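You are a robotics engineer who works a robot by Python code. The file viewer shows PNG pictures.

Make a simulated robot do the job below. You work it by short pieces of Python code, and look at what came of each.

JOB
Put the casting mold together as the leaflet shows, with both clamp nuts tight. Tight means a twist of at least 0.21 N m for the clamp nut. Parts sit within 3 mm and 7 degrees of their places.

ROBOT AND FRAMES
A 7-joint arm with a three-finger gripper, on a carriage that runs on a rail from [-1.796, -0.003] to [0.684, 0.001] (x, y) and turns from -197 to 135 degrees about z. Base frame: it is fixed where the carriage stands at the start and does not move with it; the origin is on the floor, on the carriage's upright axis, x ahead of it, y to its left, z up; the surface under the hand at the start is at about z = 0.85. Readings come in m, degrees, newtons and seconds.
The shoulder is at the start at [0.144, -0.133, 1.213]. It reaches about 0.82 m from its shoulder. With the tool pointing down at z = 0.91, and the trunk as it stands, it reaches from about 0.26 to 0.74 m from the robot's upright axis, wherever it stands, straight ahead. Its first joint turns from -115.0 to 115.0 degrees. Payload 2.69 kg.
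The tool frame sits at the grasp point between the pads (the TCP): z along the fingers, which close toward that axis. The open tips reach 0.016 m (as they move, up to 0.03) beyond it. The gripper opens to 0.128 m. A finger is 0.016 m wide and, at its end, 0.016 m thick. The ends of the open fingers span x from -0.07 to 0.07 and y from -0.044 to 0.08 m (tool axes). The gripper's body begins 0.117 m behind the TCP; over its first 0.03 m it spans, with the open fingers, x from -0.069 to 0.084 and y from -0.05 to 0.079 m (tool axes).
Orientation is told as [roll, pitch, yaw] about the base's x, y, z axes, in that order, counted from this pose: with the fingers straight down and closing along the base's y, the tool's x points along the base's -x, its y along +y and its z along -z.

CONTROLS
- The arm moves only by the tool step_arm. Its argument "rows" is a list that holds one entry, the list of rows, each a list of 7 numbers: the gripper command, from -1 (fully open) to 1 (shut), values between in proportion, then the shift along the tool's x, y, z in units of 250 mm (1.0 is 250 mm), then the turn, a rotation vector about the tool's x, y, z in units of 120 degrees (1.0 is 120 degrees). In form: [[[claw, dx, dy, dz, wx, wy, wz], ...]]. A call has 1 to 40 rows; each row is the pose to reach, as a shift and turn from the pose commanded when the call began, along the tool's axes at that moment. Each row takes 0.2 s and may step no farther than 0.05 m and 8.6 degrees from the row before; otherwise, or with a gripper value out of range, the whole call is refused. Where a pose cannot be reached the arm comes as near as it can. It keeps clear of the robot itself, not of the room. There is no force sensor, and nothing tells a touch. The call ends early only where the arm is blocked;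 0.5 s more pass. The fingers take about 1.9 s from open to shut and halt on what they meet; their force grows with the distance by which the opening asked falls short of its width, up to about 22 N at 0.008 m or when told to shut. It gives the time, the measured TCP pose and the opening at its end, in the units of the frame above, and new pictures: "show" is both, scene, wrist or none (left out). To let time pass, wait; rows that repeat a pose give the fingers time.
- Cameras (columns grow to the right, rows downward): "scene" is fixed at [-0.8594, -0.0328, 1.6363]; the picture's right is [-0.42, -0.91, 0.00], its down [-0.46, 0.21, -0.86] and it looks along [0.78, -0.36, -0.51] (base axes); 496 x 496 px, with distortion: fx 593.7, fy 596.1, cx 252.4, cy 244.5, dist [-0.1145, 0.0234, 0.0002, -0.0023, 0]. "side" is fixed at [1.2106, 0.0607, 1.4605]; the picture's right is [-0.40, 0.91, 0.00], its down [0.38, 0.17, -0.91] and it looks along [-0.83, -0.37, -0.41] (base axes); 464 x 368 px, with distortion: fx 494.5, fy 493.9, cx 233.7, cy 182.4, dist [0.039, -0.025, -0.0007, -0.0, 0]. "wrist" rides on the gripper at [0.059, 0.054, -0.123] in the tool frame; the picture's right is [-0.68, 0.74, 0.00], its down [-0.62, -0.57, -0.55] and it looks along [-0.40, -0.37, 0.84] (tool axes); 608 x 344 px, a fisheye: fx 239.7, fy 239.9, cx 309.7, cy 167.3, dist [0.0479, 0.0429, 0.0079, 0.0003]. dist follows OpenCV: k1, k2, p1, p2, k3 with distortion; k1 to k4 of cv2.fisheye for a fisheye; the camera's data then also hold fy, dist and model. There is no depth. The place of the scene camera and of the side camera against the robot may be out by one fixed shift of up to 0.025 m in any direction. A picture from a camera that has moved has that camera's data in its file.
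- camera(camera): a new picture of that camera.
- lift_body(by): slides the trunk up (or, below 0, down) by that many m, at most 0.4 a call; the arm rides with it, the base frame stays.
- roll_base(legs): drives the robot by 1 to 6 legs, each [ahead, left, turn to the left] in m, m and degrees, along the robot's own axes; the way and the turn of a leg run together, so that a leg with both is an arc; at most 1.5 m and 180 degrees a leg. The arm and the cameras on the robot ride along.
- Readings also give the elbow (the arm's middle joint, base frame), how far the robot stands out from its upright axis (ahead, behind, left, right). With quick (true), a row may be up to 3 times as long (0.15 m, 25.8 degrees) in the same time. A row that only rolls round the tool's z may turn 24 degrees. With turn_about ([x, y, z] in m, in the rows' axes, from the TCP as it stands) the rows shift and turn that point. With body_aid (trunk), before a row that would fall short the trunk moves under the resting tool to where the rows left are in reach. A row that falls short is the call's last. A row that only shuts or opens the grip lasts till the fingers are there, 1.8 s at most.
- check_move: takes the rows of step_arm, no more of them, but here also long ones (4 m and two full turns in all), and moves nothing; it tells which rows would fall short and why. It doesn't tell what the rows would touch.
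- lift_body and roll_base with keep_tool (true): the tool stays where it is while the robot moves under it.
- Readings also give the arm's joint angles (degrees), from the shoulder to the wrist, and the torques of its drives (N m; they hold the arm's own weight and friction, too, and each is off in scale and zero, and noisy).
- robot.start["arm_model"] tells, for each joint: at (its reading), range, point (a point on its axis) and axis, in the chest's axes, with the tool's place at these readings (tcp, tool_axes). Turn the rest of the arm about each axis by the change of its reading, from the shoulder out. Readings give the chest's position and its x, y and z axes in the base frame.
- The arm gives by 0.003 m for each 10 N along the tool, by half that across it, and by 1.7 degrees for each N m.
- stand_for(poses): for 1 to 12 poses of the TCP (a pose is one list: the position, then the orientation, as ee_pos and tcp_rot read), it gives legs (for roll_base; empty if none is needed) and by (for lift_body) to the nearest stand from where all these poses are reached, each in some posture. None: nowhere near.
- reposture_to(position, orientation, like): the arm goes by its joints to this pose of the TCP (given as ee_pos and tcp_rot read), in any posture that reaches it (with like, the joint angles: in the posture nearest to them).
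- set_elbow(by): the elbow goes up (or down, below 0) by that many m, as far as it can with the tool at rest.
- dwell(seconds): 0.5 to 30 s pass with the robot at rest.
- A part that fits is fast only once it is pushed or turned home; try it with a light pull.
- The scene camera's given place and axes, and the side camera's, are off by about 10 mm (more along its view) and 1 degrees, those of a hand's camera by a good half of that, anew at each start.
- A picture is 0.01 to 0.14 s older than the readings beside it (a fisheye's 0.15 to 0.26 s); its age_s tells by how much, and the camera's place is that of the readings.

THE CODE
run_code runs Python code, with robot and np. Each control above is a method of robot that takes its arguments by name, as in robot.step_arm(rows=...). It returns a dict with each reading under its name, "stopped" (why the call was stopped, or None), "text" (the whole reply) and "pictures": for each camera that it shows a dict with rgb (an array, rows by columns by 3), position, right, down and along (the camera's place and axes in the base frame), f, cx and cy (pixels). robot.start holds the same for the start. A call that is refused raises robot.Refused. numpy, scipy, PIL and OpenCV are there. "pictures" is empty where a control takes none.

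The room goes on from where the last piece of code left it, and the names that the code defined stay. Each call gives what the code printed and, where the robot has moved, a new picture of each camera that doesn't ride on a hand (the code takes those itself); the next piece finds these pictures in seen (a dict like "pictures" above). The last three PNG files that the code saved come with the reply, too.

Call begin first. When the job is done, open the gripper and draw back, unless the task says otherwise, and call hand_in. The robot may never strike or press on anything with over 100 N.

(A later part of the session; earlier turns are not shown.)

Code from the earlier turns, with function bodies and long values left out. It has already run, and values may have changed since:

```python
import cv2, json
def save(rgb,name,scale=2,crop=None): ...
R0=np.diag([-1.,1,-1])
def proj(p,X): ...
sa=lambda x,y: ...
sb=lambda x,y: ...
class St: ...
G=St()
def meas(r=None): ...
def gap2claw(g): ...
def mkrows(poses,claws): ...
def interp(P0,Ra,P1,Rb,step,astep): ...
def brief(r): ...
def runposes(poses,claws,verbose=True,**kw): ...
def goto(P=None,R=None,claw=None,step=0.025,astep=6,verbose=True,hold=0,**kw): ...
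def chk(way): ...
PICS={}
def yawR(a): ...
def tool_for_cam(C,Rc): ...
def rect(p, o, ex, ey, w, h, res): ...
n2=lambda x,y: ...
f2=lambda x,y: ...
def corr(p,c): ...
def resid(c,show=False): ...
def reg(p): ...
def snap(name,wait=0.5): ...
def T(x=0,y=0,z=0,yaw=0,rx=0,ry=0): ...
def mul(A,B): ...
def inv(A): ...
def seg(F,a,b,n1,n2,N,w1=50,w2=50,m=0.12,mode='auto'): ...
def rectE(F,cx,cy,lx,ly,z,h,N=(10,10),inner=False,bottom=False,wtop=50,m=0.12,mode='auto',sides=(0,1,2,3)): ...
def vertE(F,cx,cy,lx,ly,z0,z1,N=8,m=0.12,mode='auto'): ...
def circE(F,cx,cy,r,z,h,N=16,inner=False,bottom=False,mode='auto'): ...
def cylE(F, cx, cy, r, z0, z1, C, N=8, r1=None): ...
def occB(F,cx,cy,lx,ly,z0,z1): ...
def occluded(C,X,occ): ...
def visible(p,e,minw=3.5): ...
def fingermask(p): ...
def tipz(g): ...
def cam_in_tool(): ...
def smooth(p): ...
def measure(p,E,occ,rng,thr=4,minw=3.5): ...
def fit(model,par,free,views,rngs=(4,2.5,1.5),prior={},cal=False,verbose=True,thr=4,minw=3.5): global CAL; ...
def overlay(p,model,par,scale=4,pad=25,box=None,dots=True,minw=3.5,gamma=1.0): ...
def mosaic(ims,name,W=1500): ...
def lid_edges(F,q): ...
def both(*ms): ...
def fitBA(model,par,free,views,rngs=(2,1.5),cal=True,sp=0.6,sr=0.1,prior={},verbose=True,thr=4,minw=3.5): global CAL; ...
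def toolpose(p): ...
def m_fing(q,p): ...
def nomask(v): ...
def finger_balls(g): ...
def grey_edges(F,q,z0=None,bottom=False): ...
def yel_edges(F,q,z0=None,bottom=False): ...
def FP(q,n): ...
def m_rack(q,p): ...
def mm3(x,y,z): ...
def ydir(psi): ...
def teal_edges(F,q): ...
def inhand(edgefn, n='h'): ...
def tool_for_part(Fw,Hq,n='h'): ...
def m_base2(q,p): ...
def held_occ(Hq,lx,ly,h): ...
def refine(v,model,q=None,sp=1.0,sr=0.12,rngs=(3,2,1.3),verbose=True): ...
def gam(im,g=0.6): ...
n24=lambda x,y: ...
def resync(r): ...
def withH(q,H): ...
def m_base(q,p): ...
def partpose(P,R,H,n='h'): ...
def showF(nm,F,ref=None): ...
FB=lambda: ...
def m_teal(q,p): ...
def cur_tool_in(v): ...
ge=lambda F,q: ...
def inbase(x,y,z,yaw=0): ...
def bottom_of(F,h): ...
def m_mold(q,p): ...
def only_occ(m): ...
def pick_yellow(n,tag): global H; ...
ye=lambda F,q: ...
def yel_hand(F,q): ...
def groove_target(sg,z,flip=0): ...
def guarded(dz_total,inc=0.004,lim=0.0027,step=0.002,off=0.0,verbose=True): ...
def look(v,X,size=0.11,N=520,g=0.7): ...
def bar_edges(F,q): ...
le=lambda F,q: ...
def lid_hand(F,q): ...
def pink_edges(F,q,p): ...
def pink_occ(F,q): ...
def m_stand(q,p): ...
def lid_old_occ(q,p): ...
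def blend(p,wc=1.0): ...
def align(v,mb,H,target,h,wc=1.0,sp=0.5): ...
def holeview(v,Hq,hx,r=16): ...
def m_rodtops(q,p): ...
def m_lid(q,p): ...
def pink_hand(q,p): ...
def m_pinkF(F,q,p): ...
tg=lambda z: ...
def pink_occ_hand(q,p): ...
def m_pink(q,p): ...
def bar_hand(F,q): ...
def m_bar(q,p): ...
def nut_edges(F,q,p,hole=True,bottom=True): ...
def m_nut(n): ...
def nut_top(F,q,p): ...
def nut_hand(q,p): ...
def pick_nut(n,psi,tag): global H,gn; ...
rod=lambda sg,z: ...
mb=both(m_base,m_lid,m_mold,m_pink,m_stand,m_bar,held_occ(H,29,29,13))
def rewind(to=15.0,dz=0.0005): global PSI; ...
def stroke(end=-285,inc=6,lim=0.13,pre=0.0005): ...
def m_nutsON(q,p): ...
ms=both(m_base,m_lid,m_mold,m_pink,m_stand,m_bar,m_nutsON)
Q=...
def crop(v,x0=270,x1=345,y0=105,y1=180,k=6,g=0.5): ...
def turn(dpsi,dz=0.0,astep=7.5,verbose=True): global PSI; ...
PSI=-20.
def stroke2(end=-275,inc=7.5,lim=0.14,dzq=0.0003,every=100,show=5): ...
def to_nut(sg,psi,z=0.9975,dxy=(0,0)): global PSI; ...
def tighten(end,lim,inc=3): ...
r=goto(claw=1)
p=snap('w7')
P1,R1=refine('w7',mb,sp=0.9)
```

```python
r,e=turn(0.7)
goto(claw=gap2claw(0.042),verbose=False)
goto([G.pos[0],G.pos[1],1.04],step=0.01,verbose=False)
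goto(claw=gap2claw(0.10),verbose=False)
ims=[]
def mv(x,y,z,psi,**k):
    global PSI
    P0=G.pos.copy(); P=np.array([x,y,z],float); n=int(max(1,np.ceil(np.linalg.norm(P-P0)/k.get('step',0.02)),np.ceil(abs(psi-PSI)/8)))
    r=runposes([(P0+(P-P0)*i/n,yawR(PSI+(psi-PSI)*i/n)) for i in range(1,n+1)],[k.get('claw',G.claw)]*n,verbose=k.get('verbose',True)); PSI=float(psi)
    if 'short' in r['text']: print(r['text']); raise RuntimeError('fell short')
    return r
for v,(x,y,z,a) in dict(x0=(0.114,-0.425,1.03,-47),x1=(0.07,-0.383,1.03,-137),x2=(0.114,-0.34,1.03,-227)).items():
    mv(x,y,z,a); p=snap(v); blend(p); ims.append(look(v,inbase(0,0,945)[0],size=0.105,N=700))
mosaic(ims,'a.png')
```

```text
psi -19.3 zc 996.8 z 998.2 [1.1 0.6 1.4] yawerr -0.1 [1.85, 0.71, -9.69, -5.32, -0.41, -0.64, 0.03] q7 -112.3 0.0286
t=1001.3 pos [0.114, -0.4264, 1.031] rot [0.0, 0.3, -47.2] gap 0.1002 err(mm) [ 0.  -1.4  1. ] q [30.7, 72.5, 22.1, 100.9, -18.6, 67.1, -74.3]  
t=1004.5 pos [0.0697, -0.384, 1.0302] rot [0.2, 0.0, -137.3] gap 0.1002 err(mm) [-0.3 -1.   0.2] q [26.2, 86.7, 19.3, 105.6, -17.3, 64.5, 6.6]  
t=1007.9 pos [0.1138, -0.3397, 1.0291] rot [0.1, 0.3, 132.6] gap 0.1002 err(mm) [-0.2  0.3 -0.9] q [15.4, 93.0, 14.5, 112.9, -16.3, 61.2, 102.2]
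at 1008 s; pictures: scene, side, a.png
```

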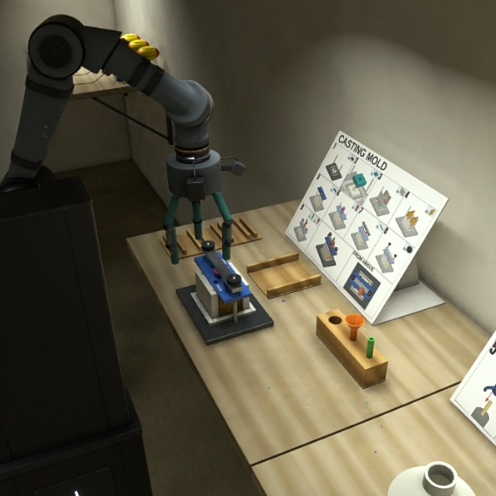

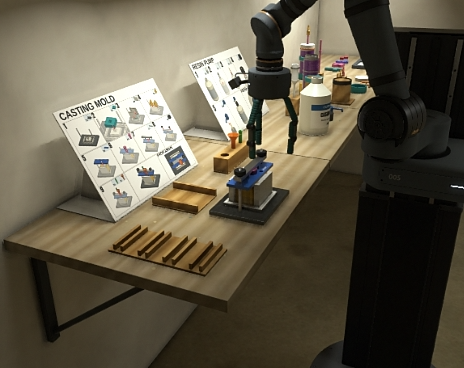

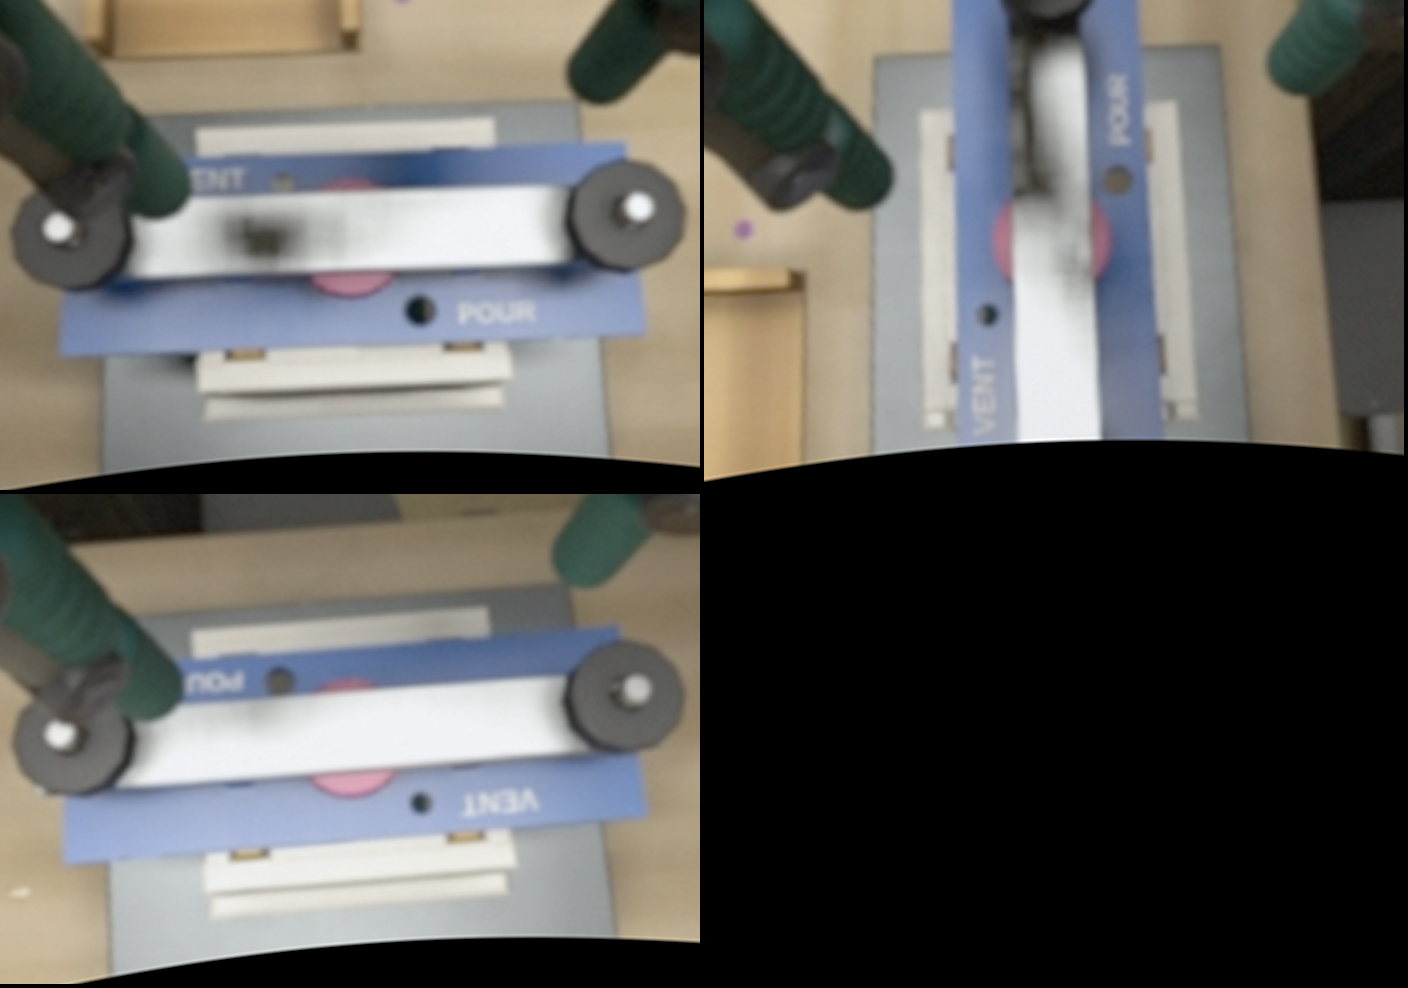

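```python
Q.update(nutson=('M1','M2'),M2x=186.5,M2y=-382.7,M2z=978,M2yaw=0)
V=['x0','x1','x2']
out=fitBA(ms,Q,['lx','ly','lz','lyaw','rx','ry','rz','ryaw','rry','M1x','M1y','M1z','M2x','M2y','M2z','kx','ky','kz'],V,cal=False,sp=0.7,sr=0.1)
mosaic([overlay(v,ms,out,scale=3,gamma=0.7) for v in V],'a.png')
```

```text
n/mad: [(354, 0.23), (315, 0.26), (231, 0.28)]
lx=114.17(0.10), ly=-383.30(0.08), lz=941.50(0.27), lyaw=0.05(0.08), rx=121.78(26.37), ry=-383.85(0.09), rz=962.53(0.46), ryaw=0.08(0.09), rry=-0.08(0.49), M1x=42.14(0.28), M1y=-382.87(0.12), M1z=977.57(0.53), M2x=186.92(0.29), M2y=-382.71(0.14), M2z=977.91(0.61), kx=113.49(0.25), ky=-383.89(0.11), kz=953.61(0.63)
at 1008 s; pictures: a.png
```

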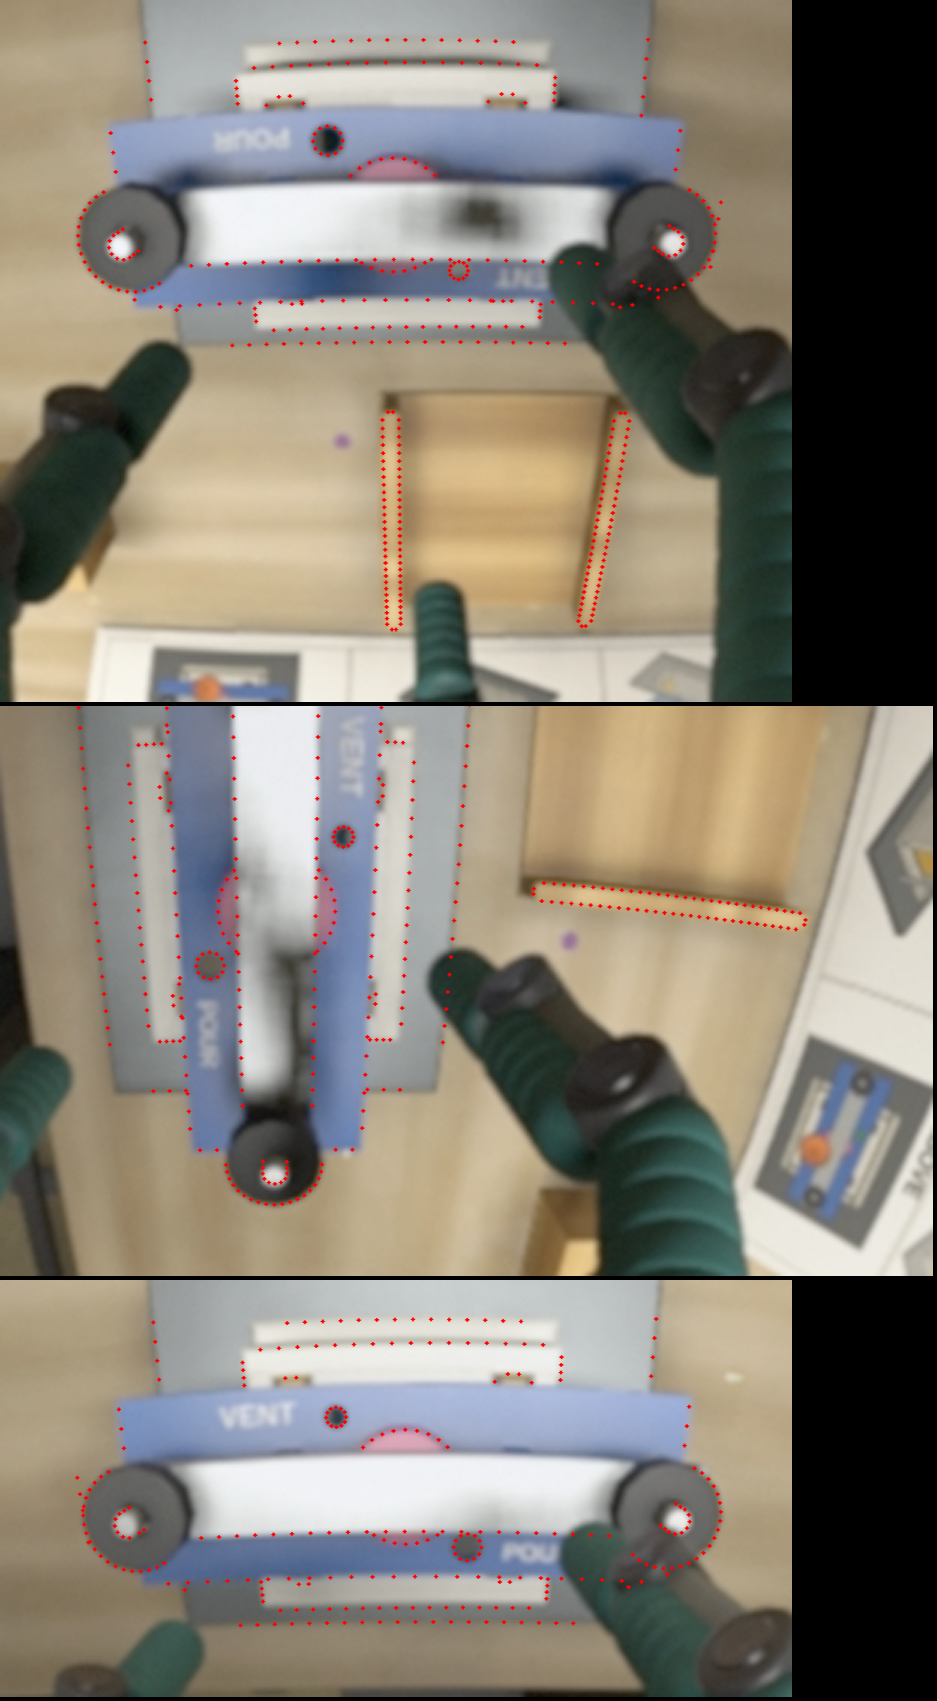

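```python
Q.update({k:out[k] for k in ['lx','ly','lz','lyaw','ry','rz','ryaw','rry','M1x','M1y','M1z','M2x','M2y','M2z','kx','ky','kz']}); Q['rx']=114.8
mv(0.02,-0.42,1.04,-180)
ims=[]
for v,(x,y,z,a) in dict(y0=(-0.167,-0.545,0.99,-227),y1=(-0.165,-0.55,0.99,-137),y2=(-0.167,-0.53,0.99,-47)).items():
    mv(x,y,z,a); p=snap(v); blend(p); ims.append(look(v,mm3(-160,-549,915),size=0.075,N=700))
mosaic(ims,'a.png')
```

```text
t=1010.1 pos [0.021, -0.4197, 1.0398] rot [-0.2, -0.1, -179.7] gap 0.1002 err(mm) [ 1.   0.3 -0.2] q [35.2, 81.8, 24.1, 95.0, -20.1, 71.7, 42.8]  
t=1013.0 pos [-0.1659, -0.5453, 0.9902] rot [-0.1, -0.2, 133.1] gap 0.1002 err(mm) [ 1.1 -0.3  0.2] q [69.6, 55.7, 54.4, 50.6, -26.5, 89.4, 75.3]  
t=1016.3 pos [-0.164, -0.5506, 0.9905] rot [0.1, -0.1, -137.0] gap 0.1002 err(mm) [ 1.  -0.6  0.5] q [78.4, 44.6, 49.1, 61.4, -23.4, 82.0, -9.6]  
t=1019.5 pos [-0.1684, -0.5299, 0.9908] rot [-0.2, -0.2, -46.7] gap 0.1002 err(mm) [-1.4  0.1  0.8] q [86.6, 35.9, 42.1, 75.6, -20.2, 73.1, -96.2]
at 1020 s; pictures: scene, side, a.png
```

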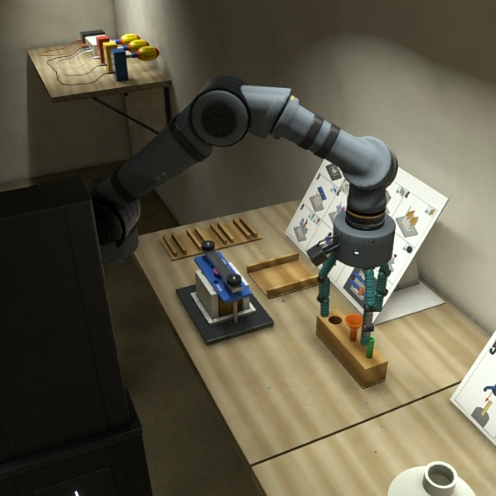

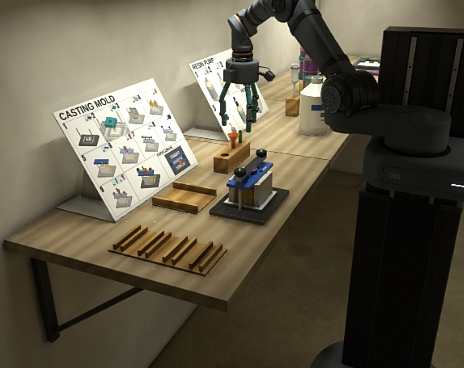

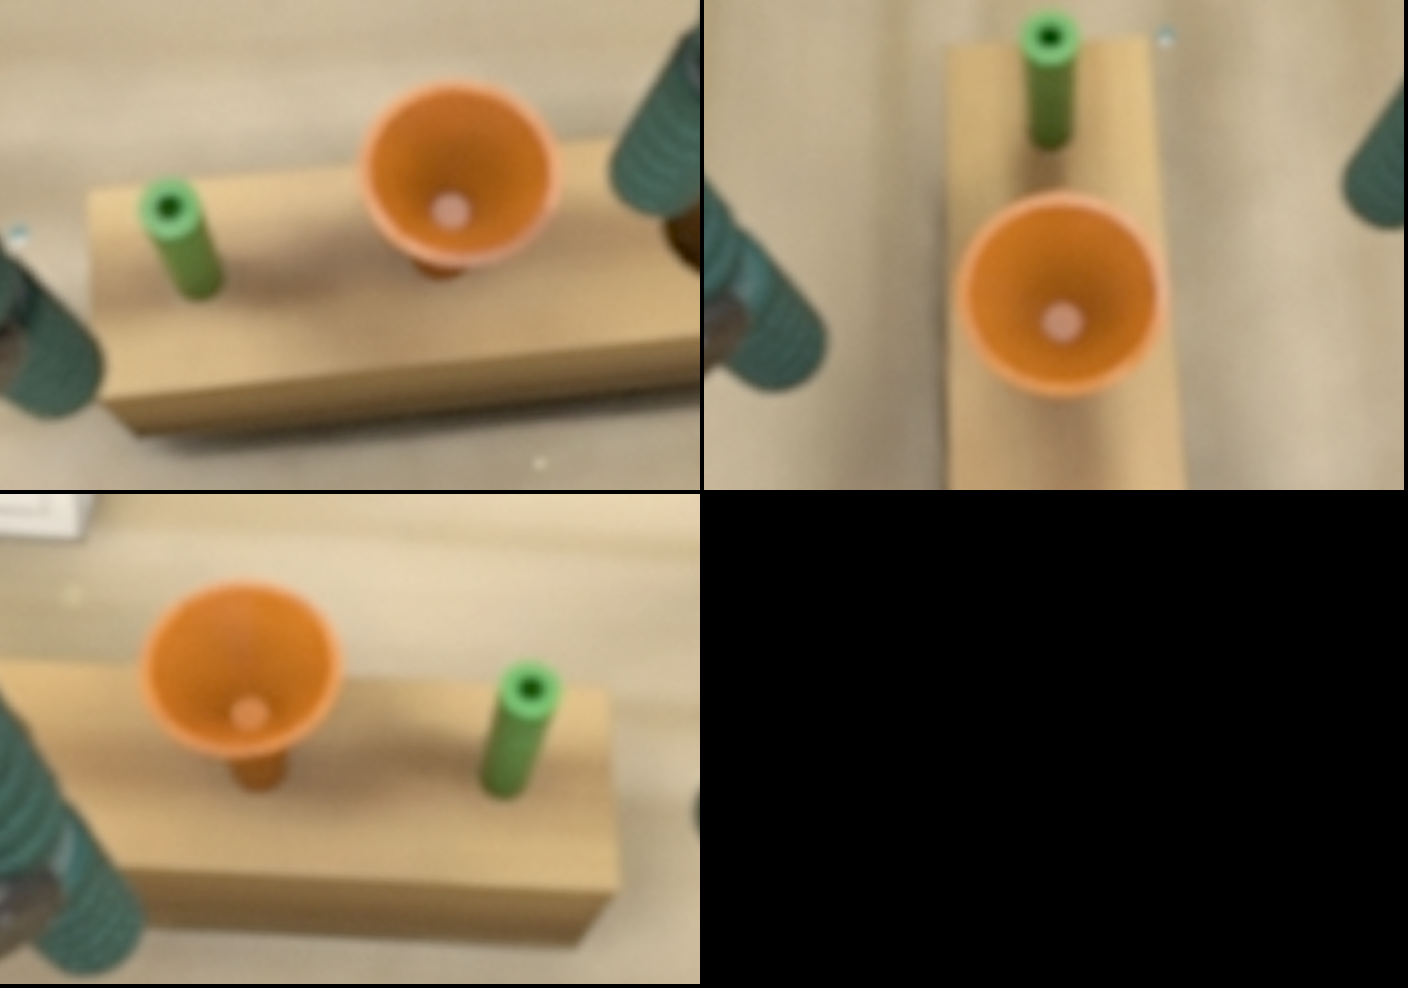

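```python
Q.update(Hx=-133,Hy=-549.5,Hz=897,Hyaw=0,HL=160,HW=48,Vx=-194.5,Vy=-549,Vz=942,Vyaw=0,Vr=5.2,Ux=-140.5,Uy=-549.5,Uz=943,Uyaw=0,Ur=19.5,Un=6.5,Uh=24)
def m_vent(q,p,F=None,L=None):
    F=F or FP(q,'V'); L=L or q['Vz']-q['Hz']
    return circE(F,0,0,q['Vr'],0,20,16,mode='sil')+cylE(F,0,0,q['Vr'],-L+4,-3,p['position'],N=12),[]
def m_fun(q,p,F=None,L=None):
    F=F or FP(q,'U'); L=L or q['Uz']-q['Hz']
    return circE(F,0,0,q['Ur'],0,0.01,36,mode='always'),[]
def m_hold(q,p):
    F=FP(q,'H'); return rectE(F,0,0,q['HL'],q['HW'],0,45,(30,10),wtop=q['HW'],m=0.05),[]
for v in ['m0','m1','m2']: blend(PICS[v])
V=['y0','y1','y2','m0','m1','m2','mm0']
def tv(f): return lambda q,p:f(q,p)
q=fit(m_vent,Q,['Vx','Vy','Vz','Vr'],V,rngs=(5,3,2,1.3),minw=1.5)
q=fit(m_fun,q,['Ux','Uy','Uz','Ur'],['y0','y1','y2','m0','w7','w1'],rngs=(5,3,2,1.3),minw=0)
q=fit(m_hold,q,['Hx','Hy','Hz','Hyaw','HL','HW'],V,rngs=(10,6,3,2,1.3),minw=1.5)
def m_h3(q,p): return m_vent(q,p)[0]+m_fun(q,p)[0]+m_hold(q,p)[0],[]
mosaic([overlay(v,m_h3,q,scale=3,gamma=0.7,minw=0) for v in ['y0','y1','y2','m2','mm0']],'a.png')
mosaic([look(v,mm3(-165,-549,920),size=0.06,N=480) for v in ['w0','w1','w7','w5','mm1','r0']],'b.png')
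```

```text
n/mad: [(29, 0.95), (28, 0.37), (29, 0.26), (30, 0.17), (32, 0.1), (31, 0.08), (31, 0.44)]
Vx=-194.86(0.11), Vy=-548.90(0.14), Vz=941.07(0.35), Vr=5.41(0.06)
n/mad: [(36, 0.15), (36, 0.13), (36, 0.45), (14, 1.19), (36, 0.27), (36, 0.21)]
Ux=-139.33(0.08), Uy=-548.15(0.09), Uz=947.21(0.15), Ur=16.67(0.06)
n/mad: [(52, 0.13), (62, 0.2), (42, 0.2), (66, 0.19), (55, 0.29), (50, 0.12), (53, 0.19)]
Hx=-132.54(0.13), Hy=-548.00(0.08), Hz=900.23(0.15), Hyaw=0.17(0.07), HL=173.54(0.27), HW=49.83(0.12)
at 1020 s; pictures: a.png, b.png
```

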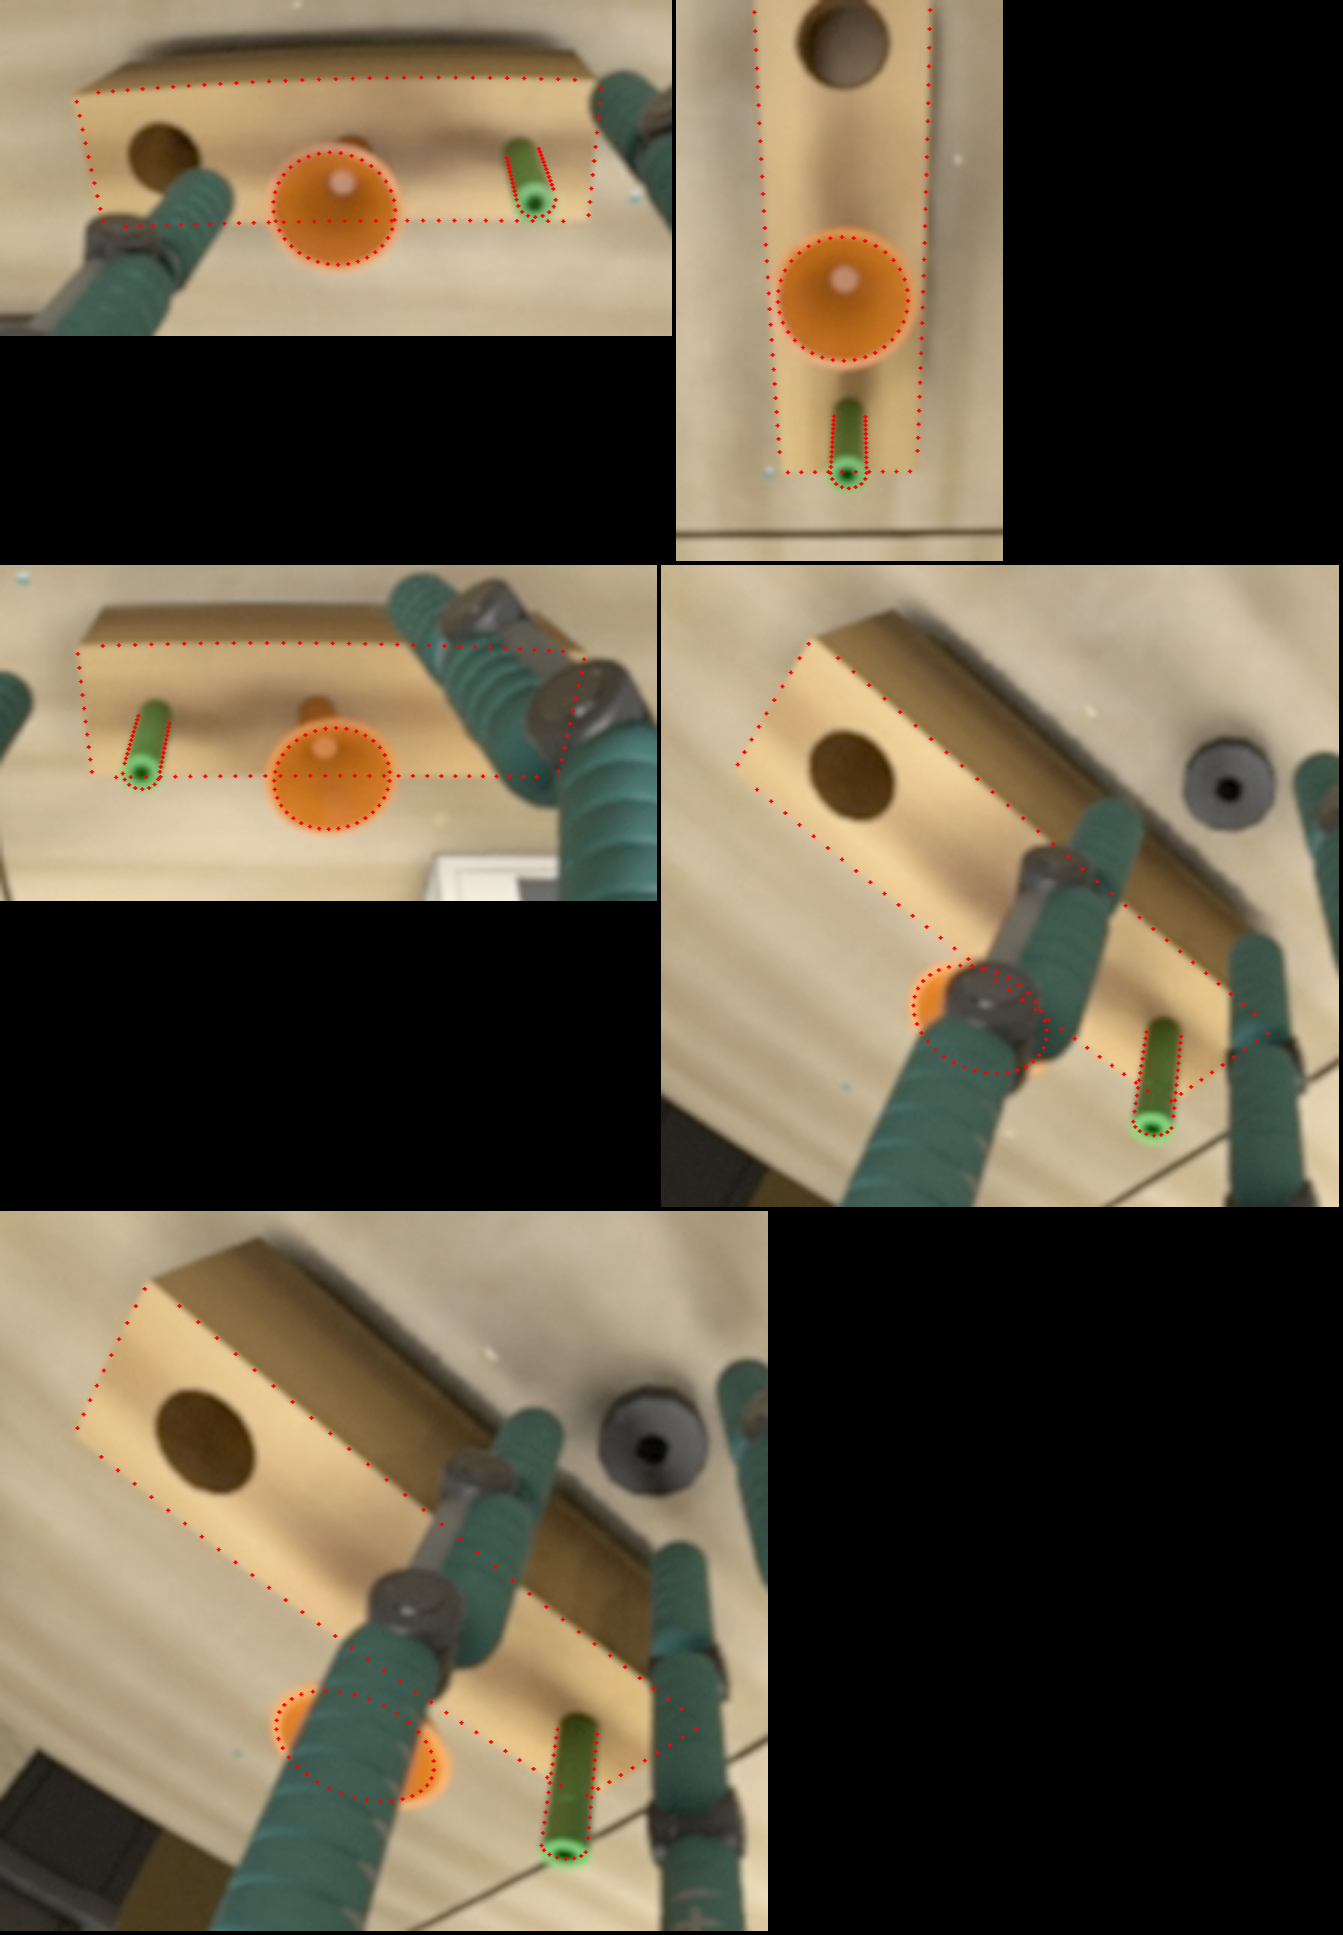

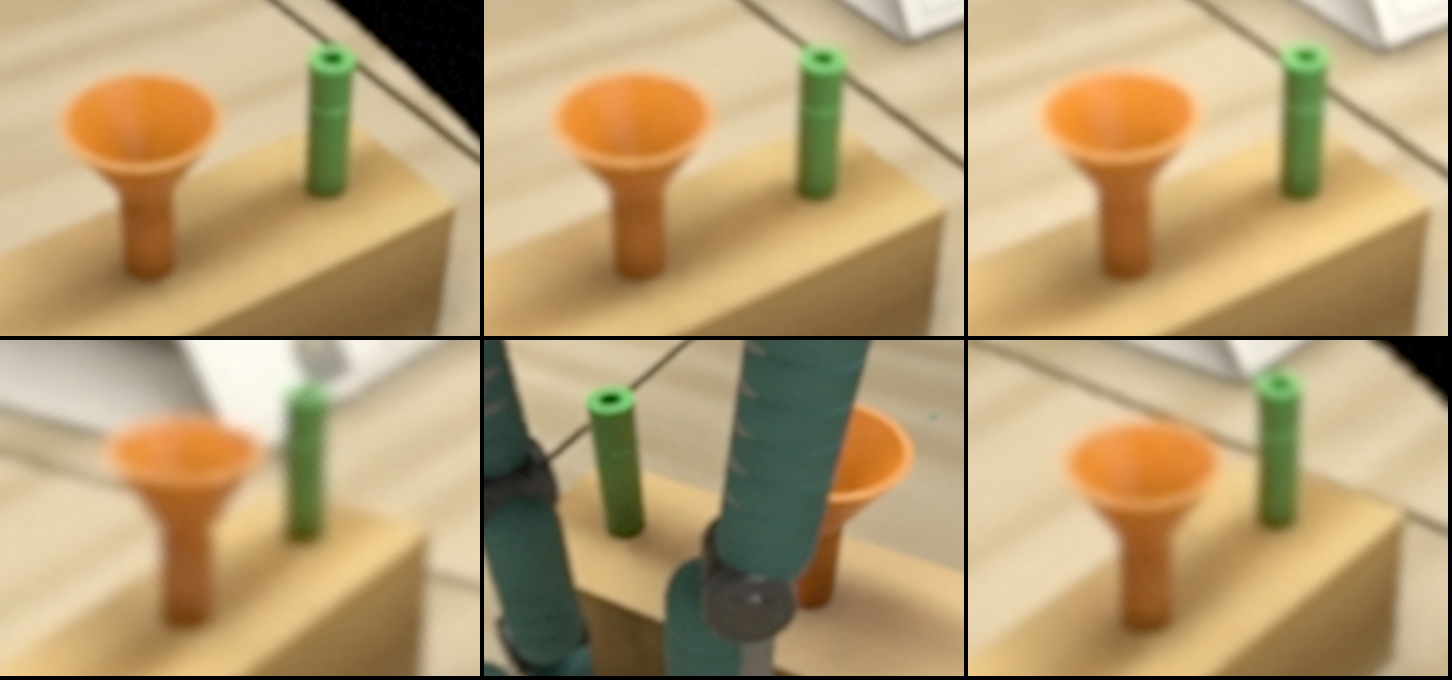

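```python
Q.update({k:q[k] for k in ['Hx','Hy','Hz','Hyaw','HL','HW','Ux','Uy','Uz','Ur','Vx','Vy','Vz','Vr']})
Q['Vz']=942.6; Q['Vi']=2.3
def m_vent(q,p,F=None,L=None):
    F=F or FP(q,'V'); L=L or q['Vz']-q['Hz']
    return circE(F,0,0,q['Vi'],0,6,12,inner=True,mode='always')+cylE(F,0,0,q['Vr'],-L+4,-3,p['position'],N=12),[]
q=fit(m_vent,Q,['Vx','Vy','Vz','Vr','Vi'],V,rngs=(2,1.5,1.3),minw=0)
Q.update({k:q[k] for k in ['Vx','Vy','Vz','Vr','Vi']})
mv(Q['Vx']/1000,Q['Vy']/1000,0.99,-30,claw=gap2claw(0.028))
mv(Q['Vx']/1000,Q['Vy']/1000,0.978,-30,step=0.006)
p=snap('z0'); blend(p)
q=fit(m_vent,Q,['Vx','Vy'],['z0'],rngs=(3,2,1.3),minw=0)
P1,R1=toolpose(p); F=mul(inv((P1,R1@R0)),FP(q,'V')); showF('vent in tool',F)
mosaic([overlay('z0',m_vent,q,scale=5,gamma=0.7,minw=0,pad=50)],'a.png')
```

```text
n/mad: [(32, 0.9), (36, 0.37), (36, 0.65), (36, 0.16), (36, 0.15), (36, 0.06), (36, 0.33)]
Vx=-195.01(0.11), Vy=-548.71(0.13), Vz=943.40(0.19), Vr=5.42(0.06), Vi=2.28(0.11)
t=1021.0 pos [-0.1938, -0.549, 0.9905] rot [0.3, 0.0, -30.0] gap 0.0298 err(mm) [ 1.2 -0.3  0.5] q [94.4, 27.3, 46.7, 66.2, -22.6, 79.5, -114.5]  
t=1022.0 pos [-0.1957, -0.5494, 0.9778] rot [0.0, 0.0, -30.0] gap 0.0277 err(mm) [-0.7 -0.7 -0.2] q [93.8, 28.3, 47.8, 67.2, -21.6, 76.7, -113.6]  
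n/mad: [(35, 0.18)]
Vx=-195.08(0.15), Vy=-549.02(0.30)
vent in tool [  0.29  -0.02 -34.87] [ 0.03 -0.03 29.99]
at 1023 s; pictures: scene, side, a.png
```

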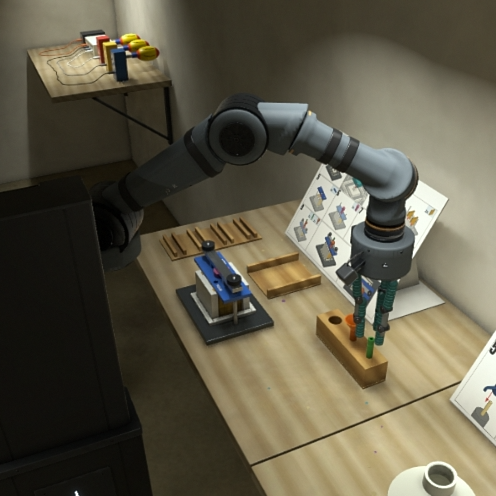

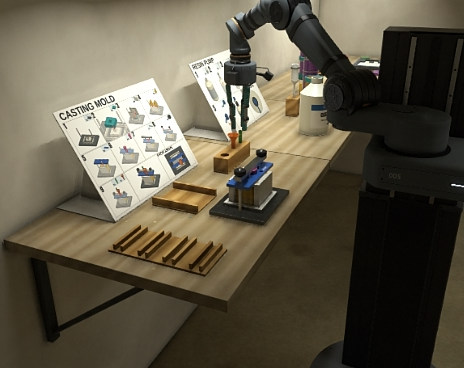

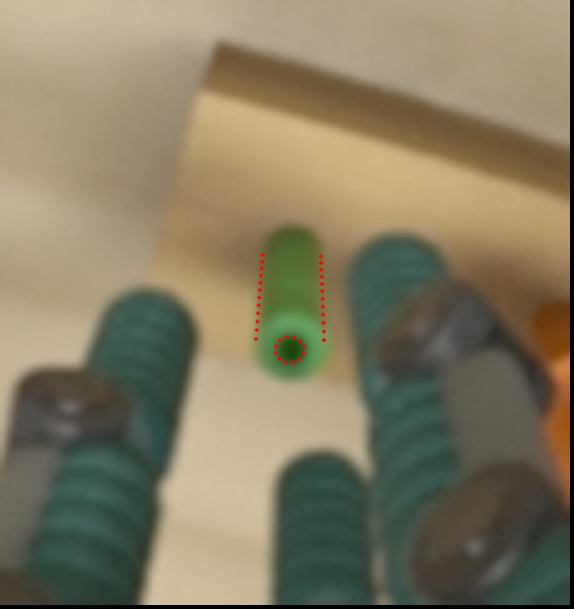

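```python
d=F[0]*1000
Pc=G.pos+(G.R@R0)@mm3(d[0]*.7,d[1]*.7,0)
mv(Pc[0],Pc[1],0.9530,-30,step=0.006); print(G.last['joint torques'])
p=snap('z1'); blend(p)
r=goto(claw=1); print(r['joint torques']); gv=r['finger_gap']
p=snap('z2'); blend(p); zgrip=toolpose(p)[0][2]; print(zgrip)
for i in range(3):
    r=goto(G.pos+[0,0,0.004],step=0.002); print(r['joint torques'])
goto(G.pos+[0,0,0.018],step=0.004); p=snap('z3'); blend(p)
mosaic([crop(v,k=4,x0=250,x1=365,y0=70,y1=190,g=0.7) for v in ['z1','z2','z3']],'a.png')
```

```text
t=1023.9 pos [-0.195, -0.5485, 0.9524] rot [0.0, 0.0, -30.0] gap 0.0277 err(mm) [-0.2  0.3 -0.6] q [92.6, 29.7, 50.1, 68.8, -20.0, 71.9, -112.3]  
[-0.5, 0.47, -14.56, -4.75, 0.05, -0.03, 0.03]
t=1025.1 pos [-0.1948, -0.5485, 0.9526] rot [-0.1, 0.0, -30.0] gap 0.0116 err(mm) [ 0.   0.3 -0.4] q [92.5, 29.8, 50.1, 68.8, -20.0, 71.9, -112.2]  
[-0.08, 0.29, -14.23, -4.83, -0.01, 0.07, 0.0]
0.9534583670525593
t=1026.3 pos [-0.1938, -0.5487, 0.9582] rot [-0.1, 0.0, -30.0] gap 0.0116 err(mm) [1.  0.1 1.2] q [92.7, 29.6, 49.7, 68.6, -20.2, 72.6, -112.4]  
[-0.41, -0.24, -14.58, -4.84, -0.05, 0.06, 0.05]
t=1027.0 pos [-0.1933, -0.5501, 0.9612] rot [-0.1, 0.0, -30.0] gap 0.0116 err(mm) [ 1.5 -1.3  0.2] q [92.9, 29.3, 49.3, 68.4, -20.5, 73.3, -112.6]  
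[0.22, -0.32, -14.89, -5.22, -0.06, 0.16, -0.05]
t=1027.8 pos [-0.1943, -0.5485, 0.9649] rot [0.0, 0.0, -30.0] gap 0.0116 err(mm) [ 0.5  0.3 -0.1] q [93.1, 29.1, 49.0, 68.1, -20.7, 74.2, -112.8]  
[-0.15, 0.12, -14.54, -4.67, -0.05, 0.14, -0.01]
t=1029.0 pos [-0.1932, -0.5495, 0.9825] rot [-0.1, 0.0, -30.0] gap 0.0116 err(mm) [ 1.6 -0.7 -0.5] q [93.9, 27.9, 47.3, 66.9, -22.0, 77.6, -113.8]
at 1030 s; pictures: scene, side, a.png
```

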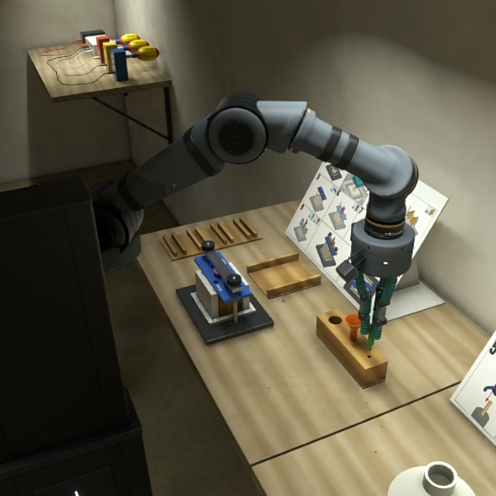

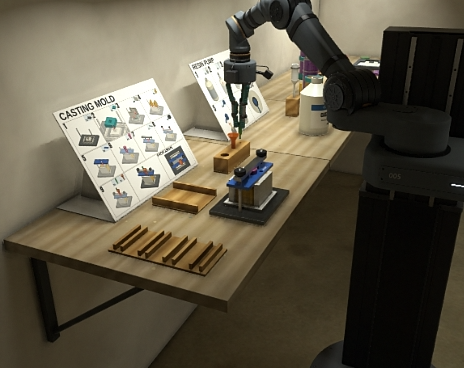

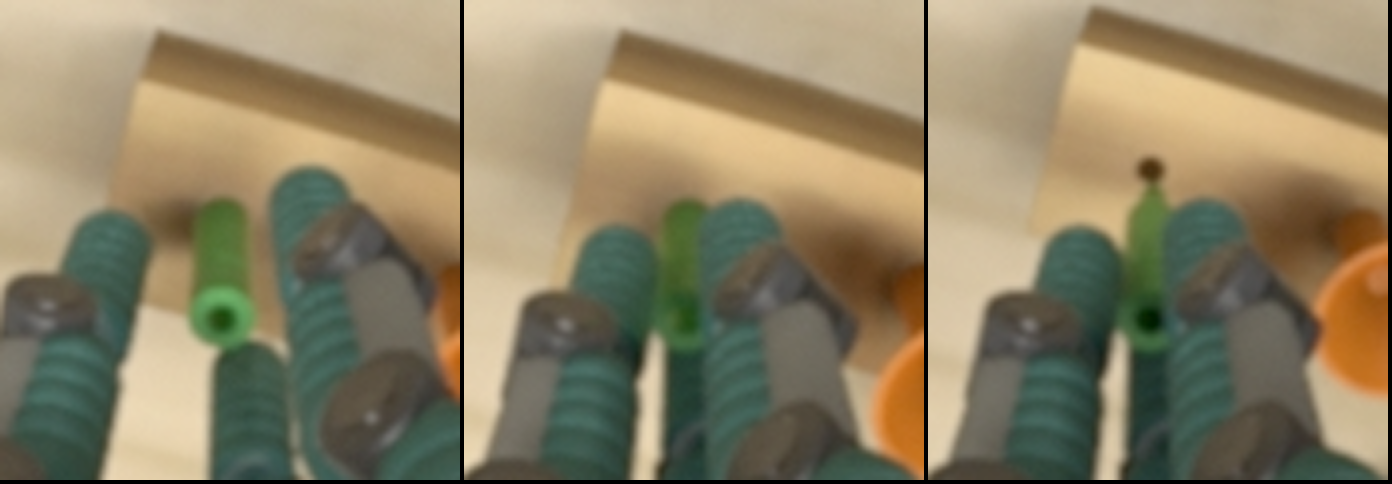

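```python
p=PICS['z3']; P,R=toolpose(p); print(P)
Ft=(P,R@R0)
def sidev(v,z0=-80,z1=0,w=16,res=0.1,g=0.7,grid=True):
    # picture rectified on the vertical plane through the tool axis, facing the camera
    p=PICS[v]; P,R=toolpose(p); Ru=R@R0; c=Ru.T@(p['position']-P); a=np.array([c[0],c[1],0]); a/=np.linalg.norm(a)
    ex=Ru@np.cross([0,0,1.],a); ey=-Ru[:,2]
    im=gam(rect(p,P+Ru[:,2]*z1/1000-ex*w/1000,ex,ey,2*w/1000,(z1-z0)/1000,res/1000),g).copy()
    if grid:
        for z in range(int(np.ceil(z0/10))*10,z1+1,10):
            y=int((z1-z)/res); cv2.line(im,(0,y),(14,y),(255,0,0),1); cv2.putText(im,str(z),(16,y+4),0,0.4,(255,0,0),1)
        for y in range(0,im.shape[0],12): cv2.line(im,(int(w/res),y),(int(w/res),y+2),(255,0,0),1)
    return im
s=seen['scene']; u=proj(s,P[None]-[0,0,0.045])[0].astype(int)
sc=cv2.resize(s['rgb'][u[1]-30:u[1]+30,u[0]-25:u[0]+25],None,fx=12,fy=12,interpolation=cv2.INTER_CUBIC)
mosaic([sidev('z2',-100,0),sidev('z3',-100,0),sc],'a.png')
```

```text
[-0.1945 -0.5491  0.9828]
at 1030 s; pictures: a.png
```

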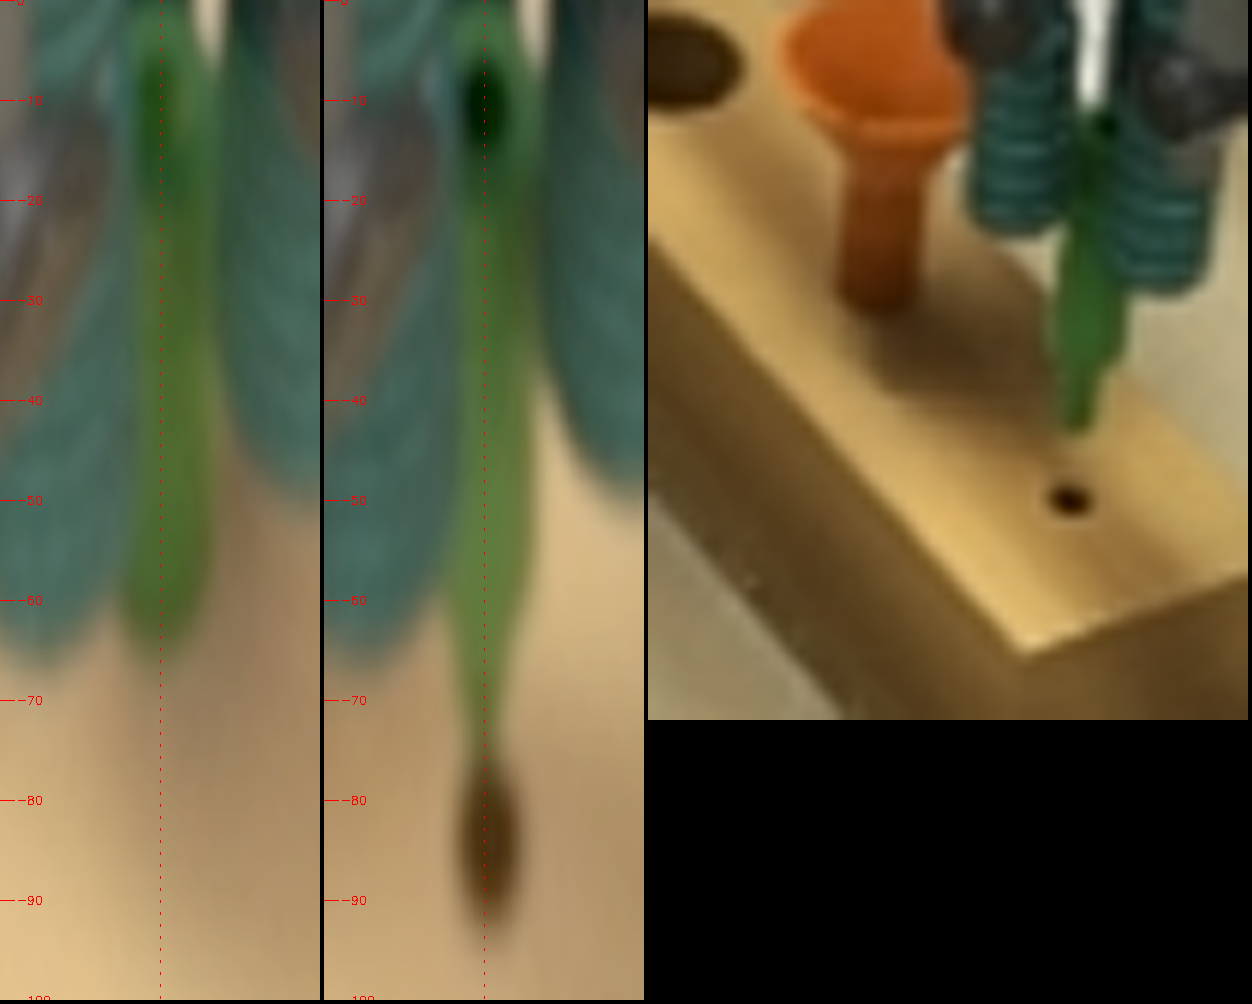

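```python
Fv=mul(FP(Q,'l'),T(Q['lvx'],Q['lvy'],0)); Fp=mul(FP(Q,'l'),T(Q['lpx'],Q['lpy'],0)); print(Fv[0],Fp[0])
mv(G.pos[0],G.pos[1],1.075,-30,step=0.015)
mv(-0.03,-0.46,1.08,-100); mv(Fv[0][0],Fv[0][1],1.08,-180); print(G.last['finger_gap'])
mv(Fv[0][0],Fv[0][1],1.035,-180,step=0.012); mv(Fv[0][0],Fv[0][1],1.024,-180,step=0.004)
def held_v(q,p):
    P,R=toolpose(p); F=(P,R@R0); return [],[occB(F,0,0,13,13,-56,-8),occB(F,0,0,8,8,-73,-50)]
def mv_(q,p):
    E,O=ms(q,p); return E,O+held_v(q,p)[1]
ims=[]
for v,a in [('a0',-180),('a1',-270),('a2',-135)]:
    turn(a-PSI,astep=8,verbose=False); p=snap(v); blend(p); P1,R1=refine(v,mv_,sp=0.6,sr=0.08)
    F=inv((P1,R1@R0)); print(a,'hole in tool',np.round(mul(F,Fv)[0]*1000,2),' world err of tip',np.round((Fv[0]-(P1+R1@R0@mm3(0,0,-71)))*1000,2)); ims.append(sidev(v,-105,-30))
mosaic(ims,'a.png')
```

```text
[ 0.1341 -0.4037  0.9415] [ 0.0941 -0.3628  0.9415]
t=1031.4 pos [-0.1941, -0.5475, 1.0751] rot [0.0, 0.0, -30.0] gap 0.0116 err(mm) [0.7 1.3 0.1] q [99.8, 20.4, 42.5, 53.4, -31.4, 101.5, -121.6]  
t=1033.9 pos [-0.0306, -0.4598, 1.079] rot [0.1, 0.2, -100.1] gap 0.0116 err(mm) [-0.6  0.2 -1. ] q [59.7, 58.1, 21.3, 89.9, -23.3, 81.8, -41.2]  
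t=1036.3 pos [0.1348, -0.4029, 1.0808] rot [0.0, -0.1, 179.9] gap 0.0116 err(mm) [0.7 0.8 0.8] q [30.7, 69.8, 13.9, 101.1, -21.9, 76.8, 58.0]  
0.0116
t=1037.5 pos [0.1344, -0.4032, 1.033] rot [-0.2, -0.2, -179.9] gap 0.0116 err(mm) [ 0.3  0.5 -2. ] q [28.0, 72.9, 18.5, 106.2, -18.0, 65.0, 61.4]  
t=1038.4 pos [0.1344, -0.4036, 1.0226] rot [-0.2, -0.2, -179.9] gap 0.0116 err(mm) [ 0.3  0.1 -1.4] q [27.5, 73.5, 19.8, 107.1, -17.1, 62.3, 62.1]  
n/mad: [(210, 0.2)]

a0 tool - cmd [ 0.59 -0.25  0.73] [0.12 0.16 0.02]
-180 hole in tool [  0.36  -0.07 -83.24]  world err of tip [ -0.4    0.1  -12.24]
n/mad: [(271, 0.25)]

a1 tool - cmd [-0.43 -0.29  0.62] [-0.06  0.01  0.03]
-270 hole in tool [  0.38  -0.44 -83.13]  world err of tip [  0.44   0.37 -12.13]
n/mad: [(282, 0.26)]

a2 tool - cmd [0.06 0.2  0.01] [ 0.05  0.03 -0.3 ]
-135 hole in tool [  0.21   0.18 -82.52]  world err of tip [ -0.03  -0.26 -11.52]
at 1047 s; pictures: scene, side, a.png
```

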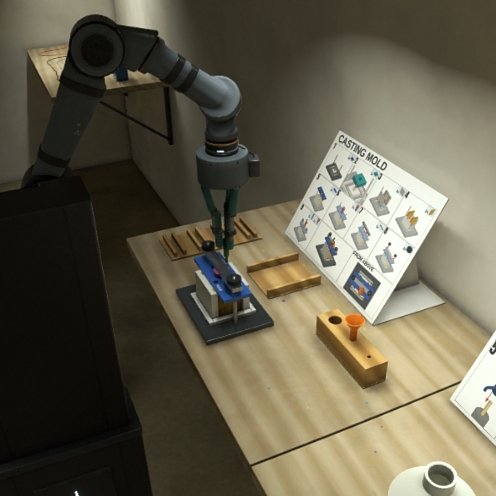

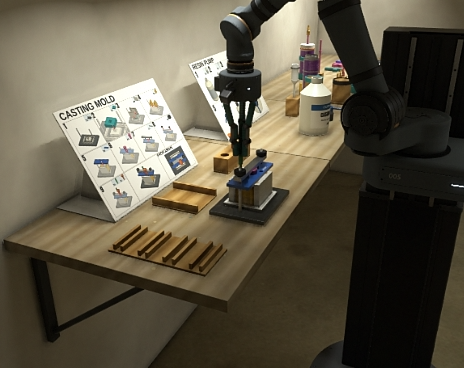

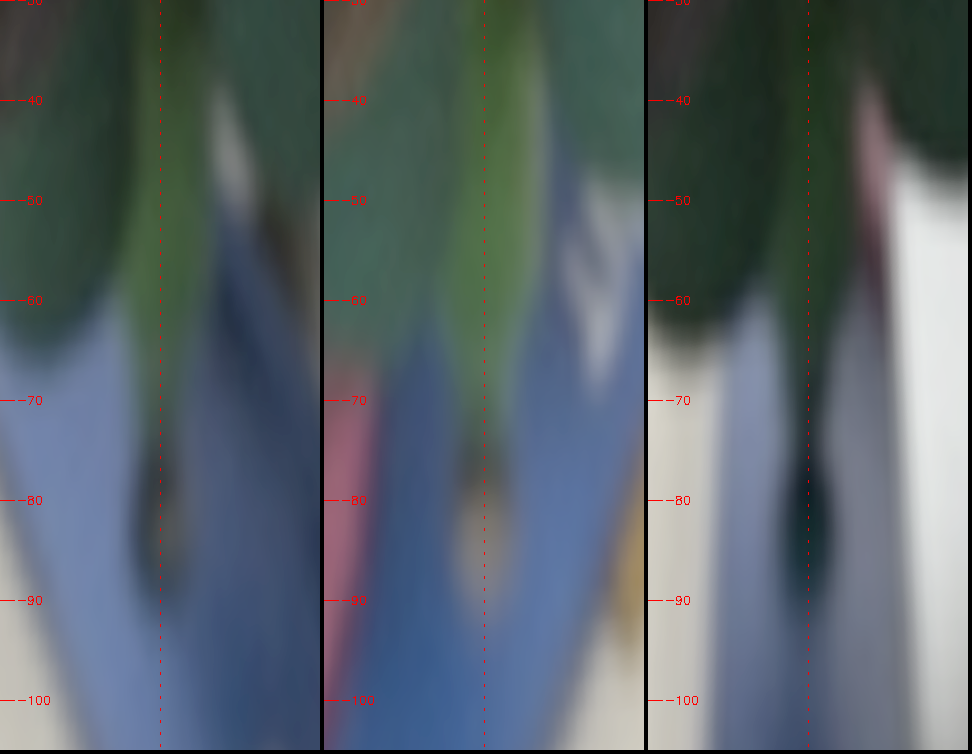

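```python
turn(-180-PSI,astep=8,verbose=False)
goto([G.pos[0],G.pos[1],1.0145],step=0.003)
v='a3'; p=snap(v); blend(p); P1,R1=refine(v,mv_,sp=0.6,sr=0.08); e=(Fv[0]-(P1+R1@R0@mm3(0,0,-71))); print(np.round(e*1000,2))
assert np.abs(e[:2]).max()<0.0012
goto(G.pos+[e[0]*0.7,e[1]*0.7,-0.001],verbose=False)
ok=guarded(0.008,inc=0.001,lim=0.0021,step=0.001); print(ok)
v='a4'; p=snap(v); blend(p); P1,R1=refine(v,mv_,sp=0.6,sr=0.08); e=(Fv[0]-(P1+R1@R0@mm3(0,0,-71))); print(np.round(e*1000,2))
mosaic([sidev('a3',-100,0),sidev('a4',-100,0)],'a.png')
```

```text
t=1049.8 pos [0.1346, -0.4033, 1.0152] rot [0.0, 0.1, -179.9] gap 0.0116 err(mm) [0.5 0.4 0.7] q [27.1, 74.2, 20.6, 108.2, -16.1, 59.9, 62.5]  
n/mad: [(203, 0.21)]

a3 tool - cmd [0.27 0.11 1.25] [-0.04  0.    0.  ]
[-0.27 -0.06 -3.26]
z 1012.5 [0.7 0.6 0.1] [-0.62, 0.44, -9.86, -4.47, 0.08, -0.03] 0.0116
z 1011.5 [-0.5  1.8  0.2] [-0.4, 0.31, -9.99, -4.22, 0.07, -0.06] 0.0116
z 1010.5 [-0.7  0.   0.3] [-0.58, 0.4, -9.91, -4.48, 0.09, -0.04] 0.0116
z 1009.5 [-1.5 -1.1  0.6] [-0.06, 0.1, -10.38, -4.56, -0.12, 0.04] 0.0116
z 1008.5 [-0.2  0.6 -0.3] [-0.53, 0.49, -10.02, -4.29, 0.05, -0.04] 0.0116
z 1007.5 [-0.3  0.6 -1. ] [-0.56, 0.4, -9.83, -4.28, 0.09, -0.03] 0.0116
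z 1006.5 [-0.8  0.  -0. ] [0.55, -0.43, -9.85, -5.16, -0.06, -0.06] 0.0116
z 1005.5 [-0.1 -1.2 -0. ] [-0.39, 0.31, -9.83, -4.54, 0.04, -0.16] 0.0116
True
n/mad: [(197, 0.21)]

a4 tool - cmd [ 0.19 -0.63  1.04] [ 0.02 -0.01  0.  ]
[-0.02  0.65  5.95]
at 1055 s; pictures: scene, side, a.png
```

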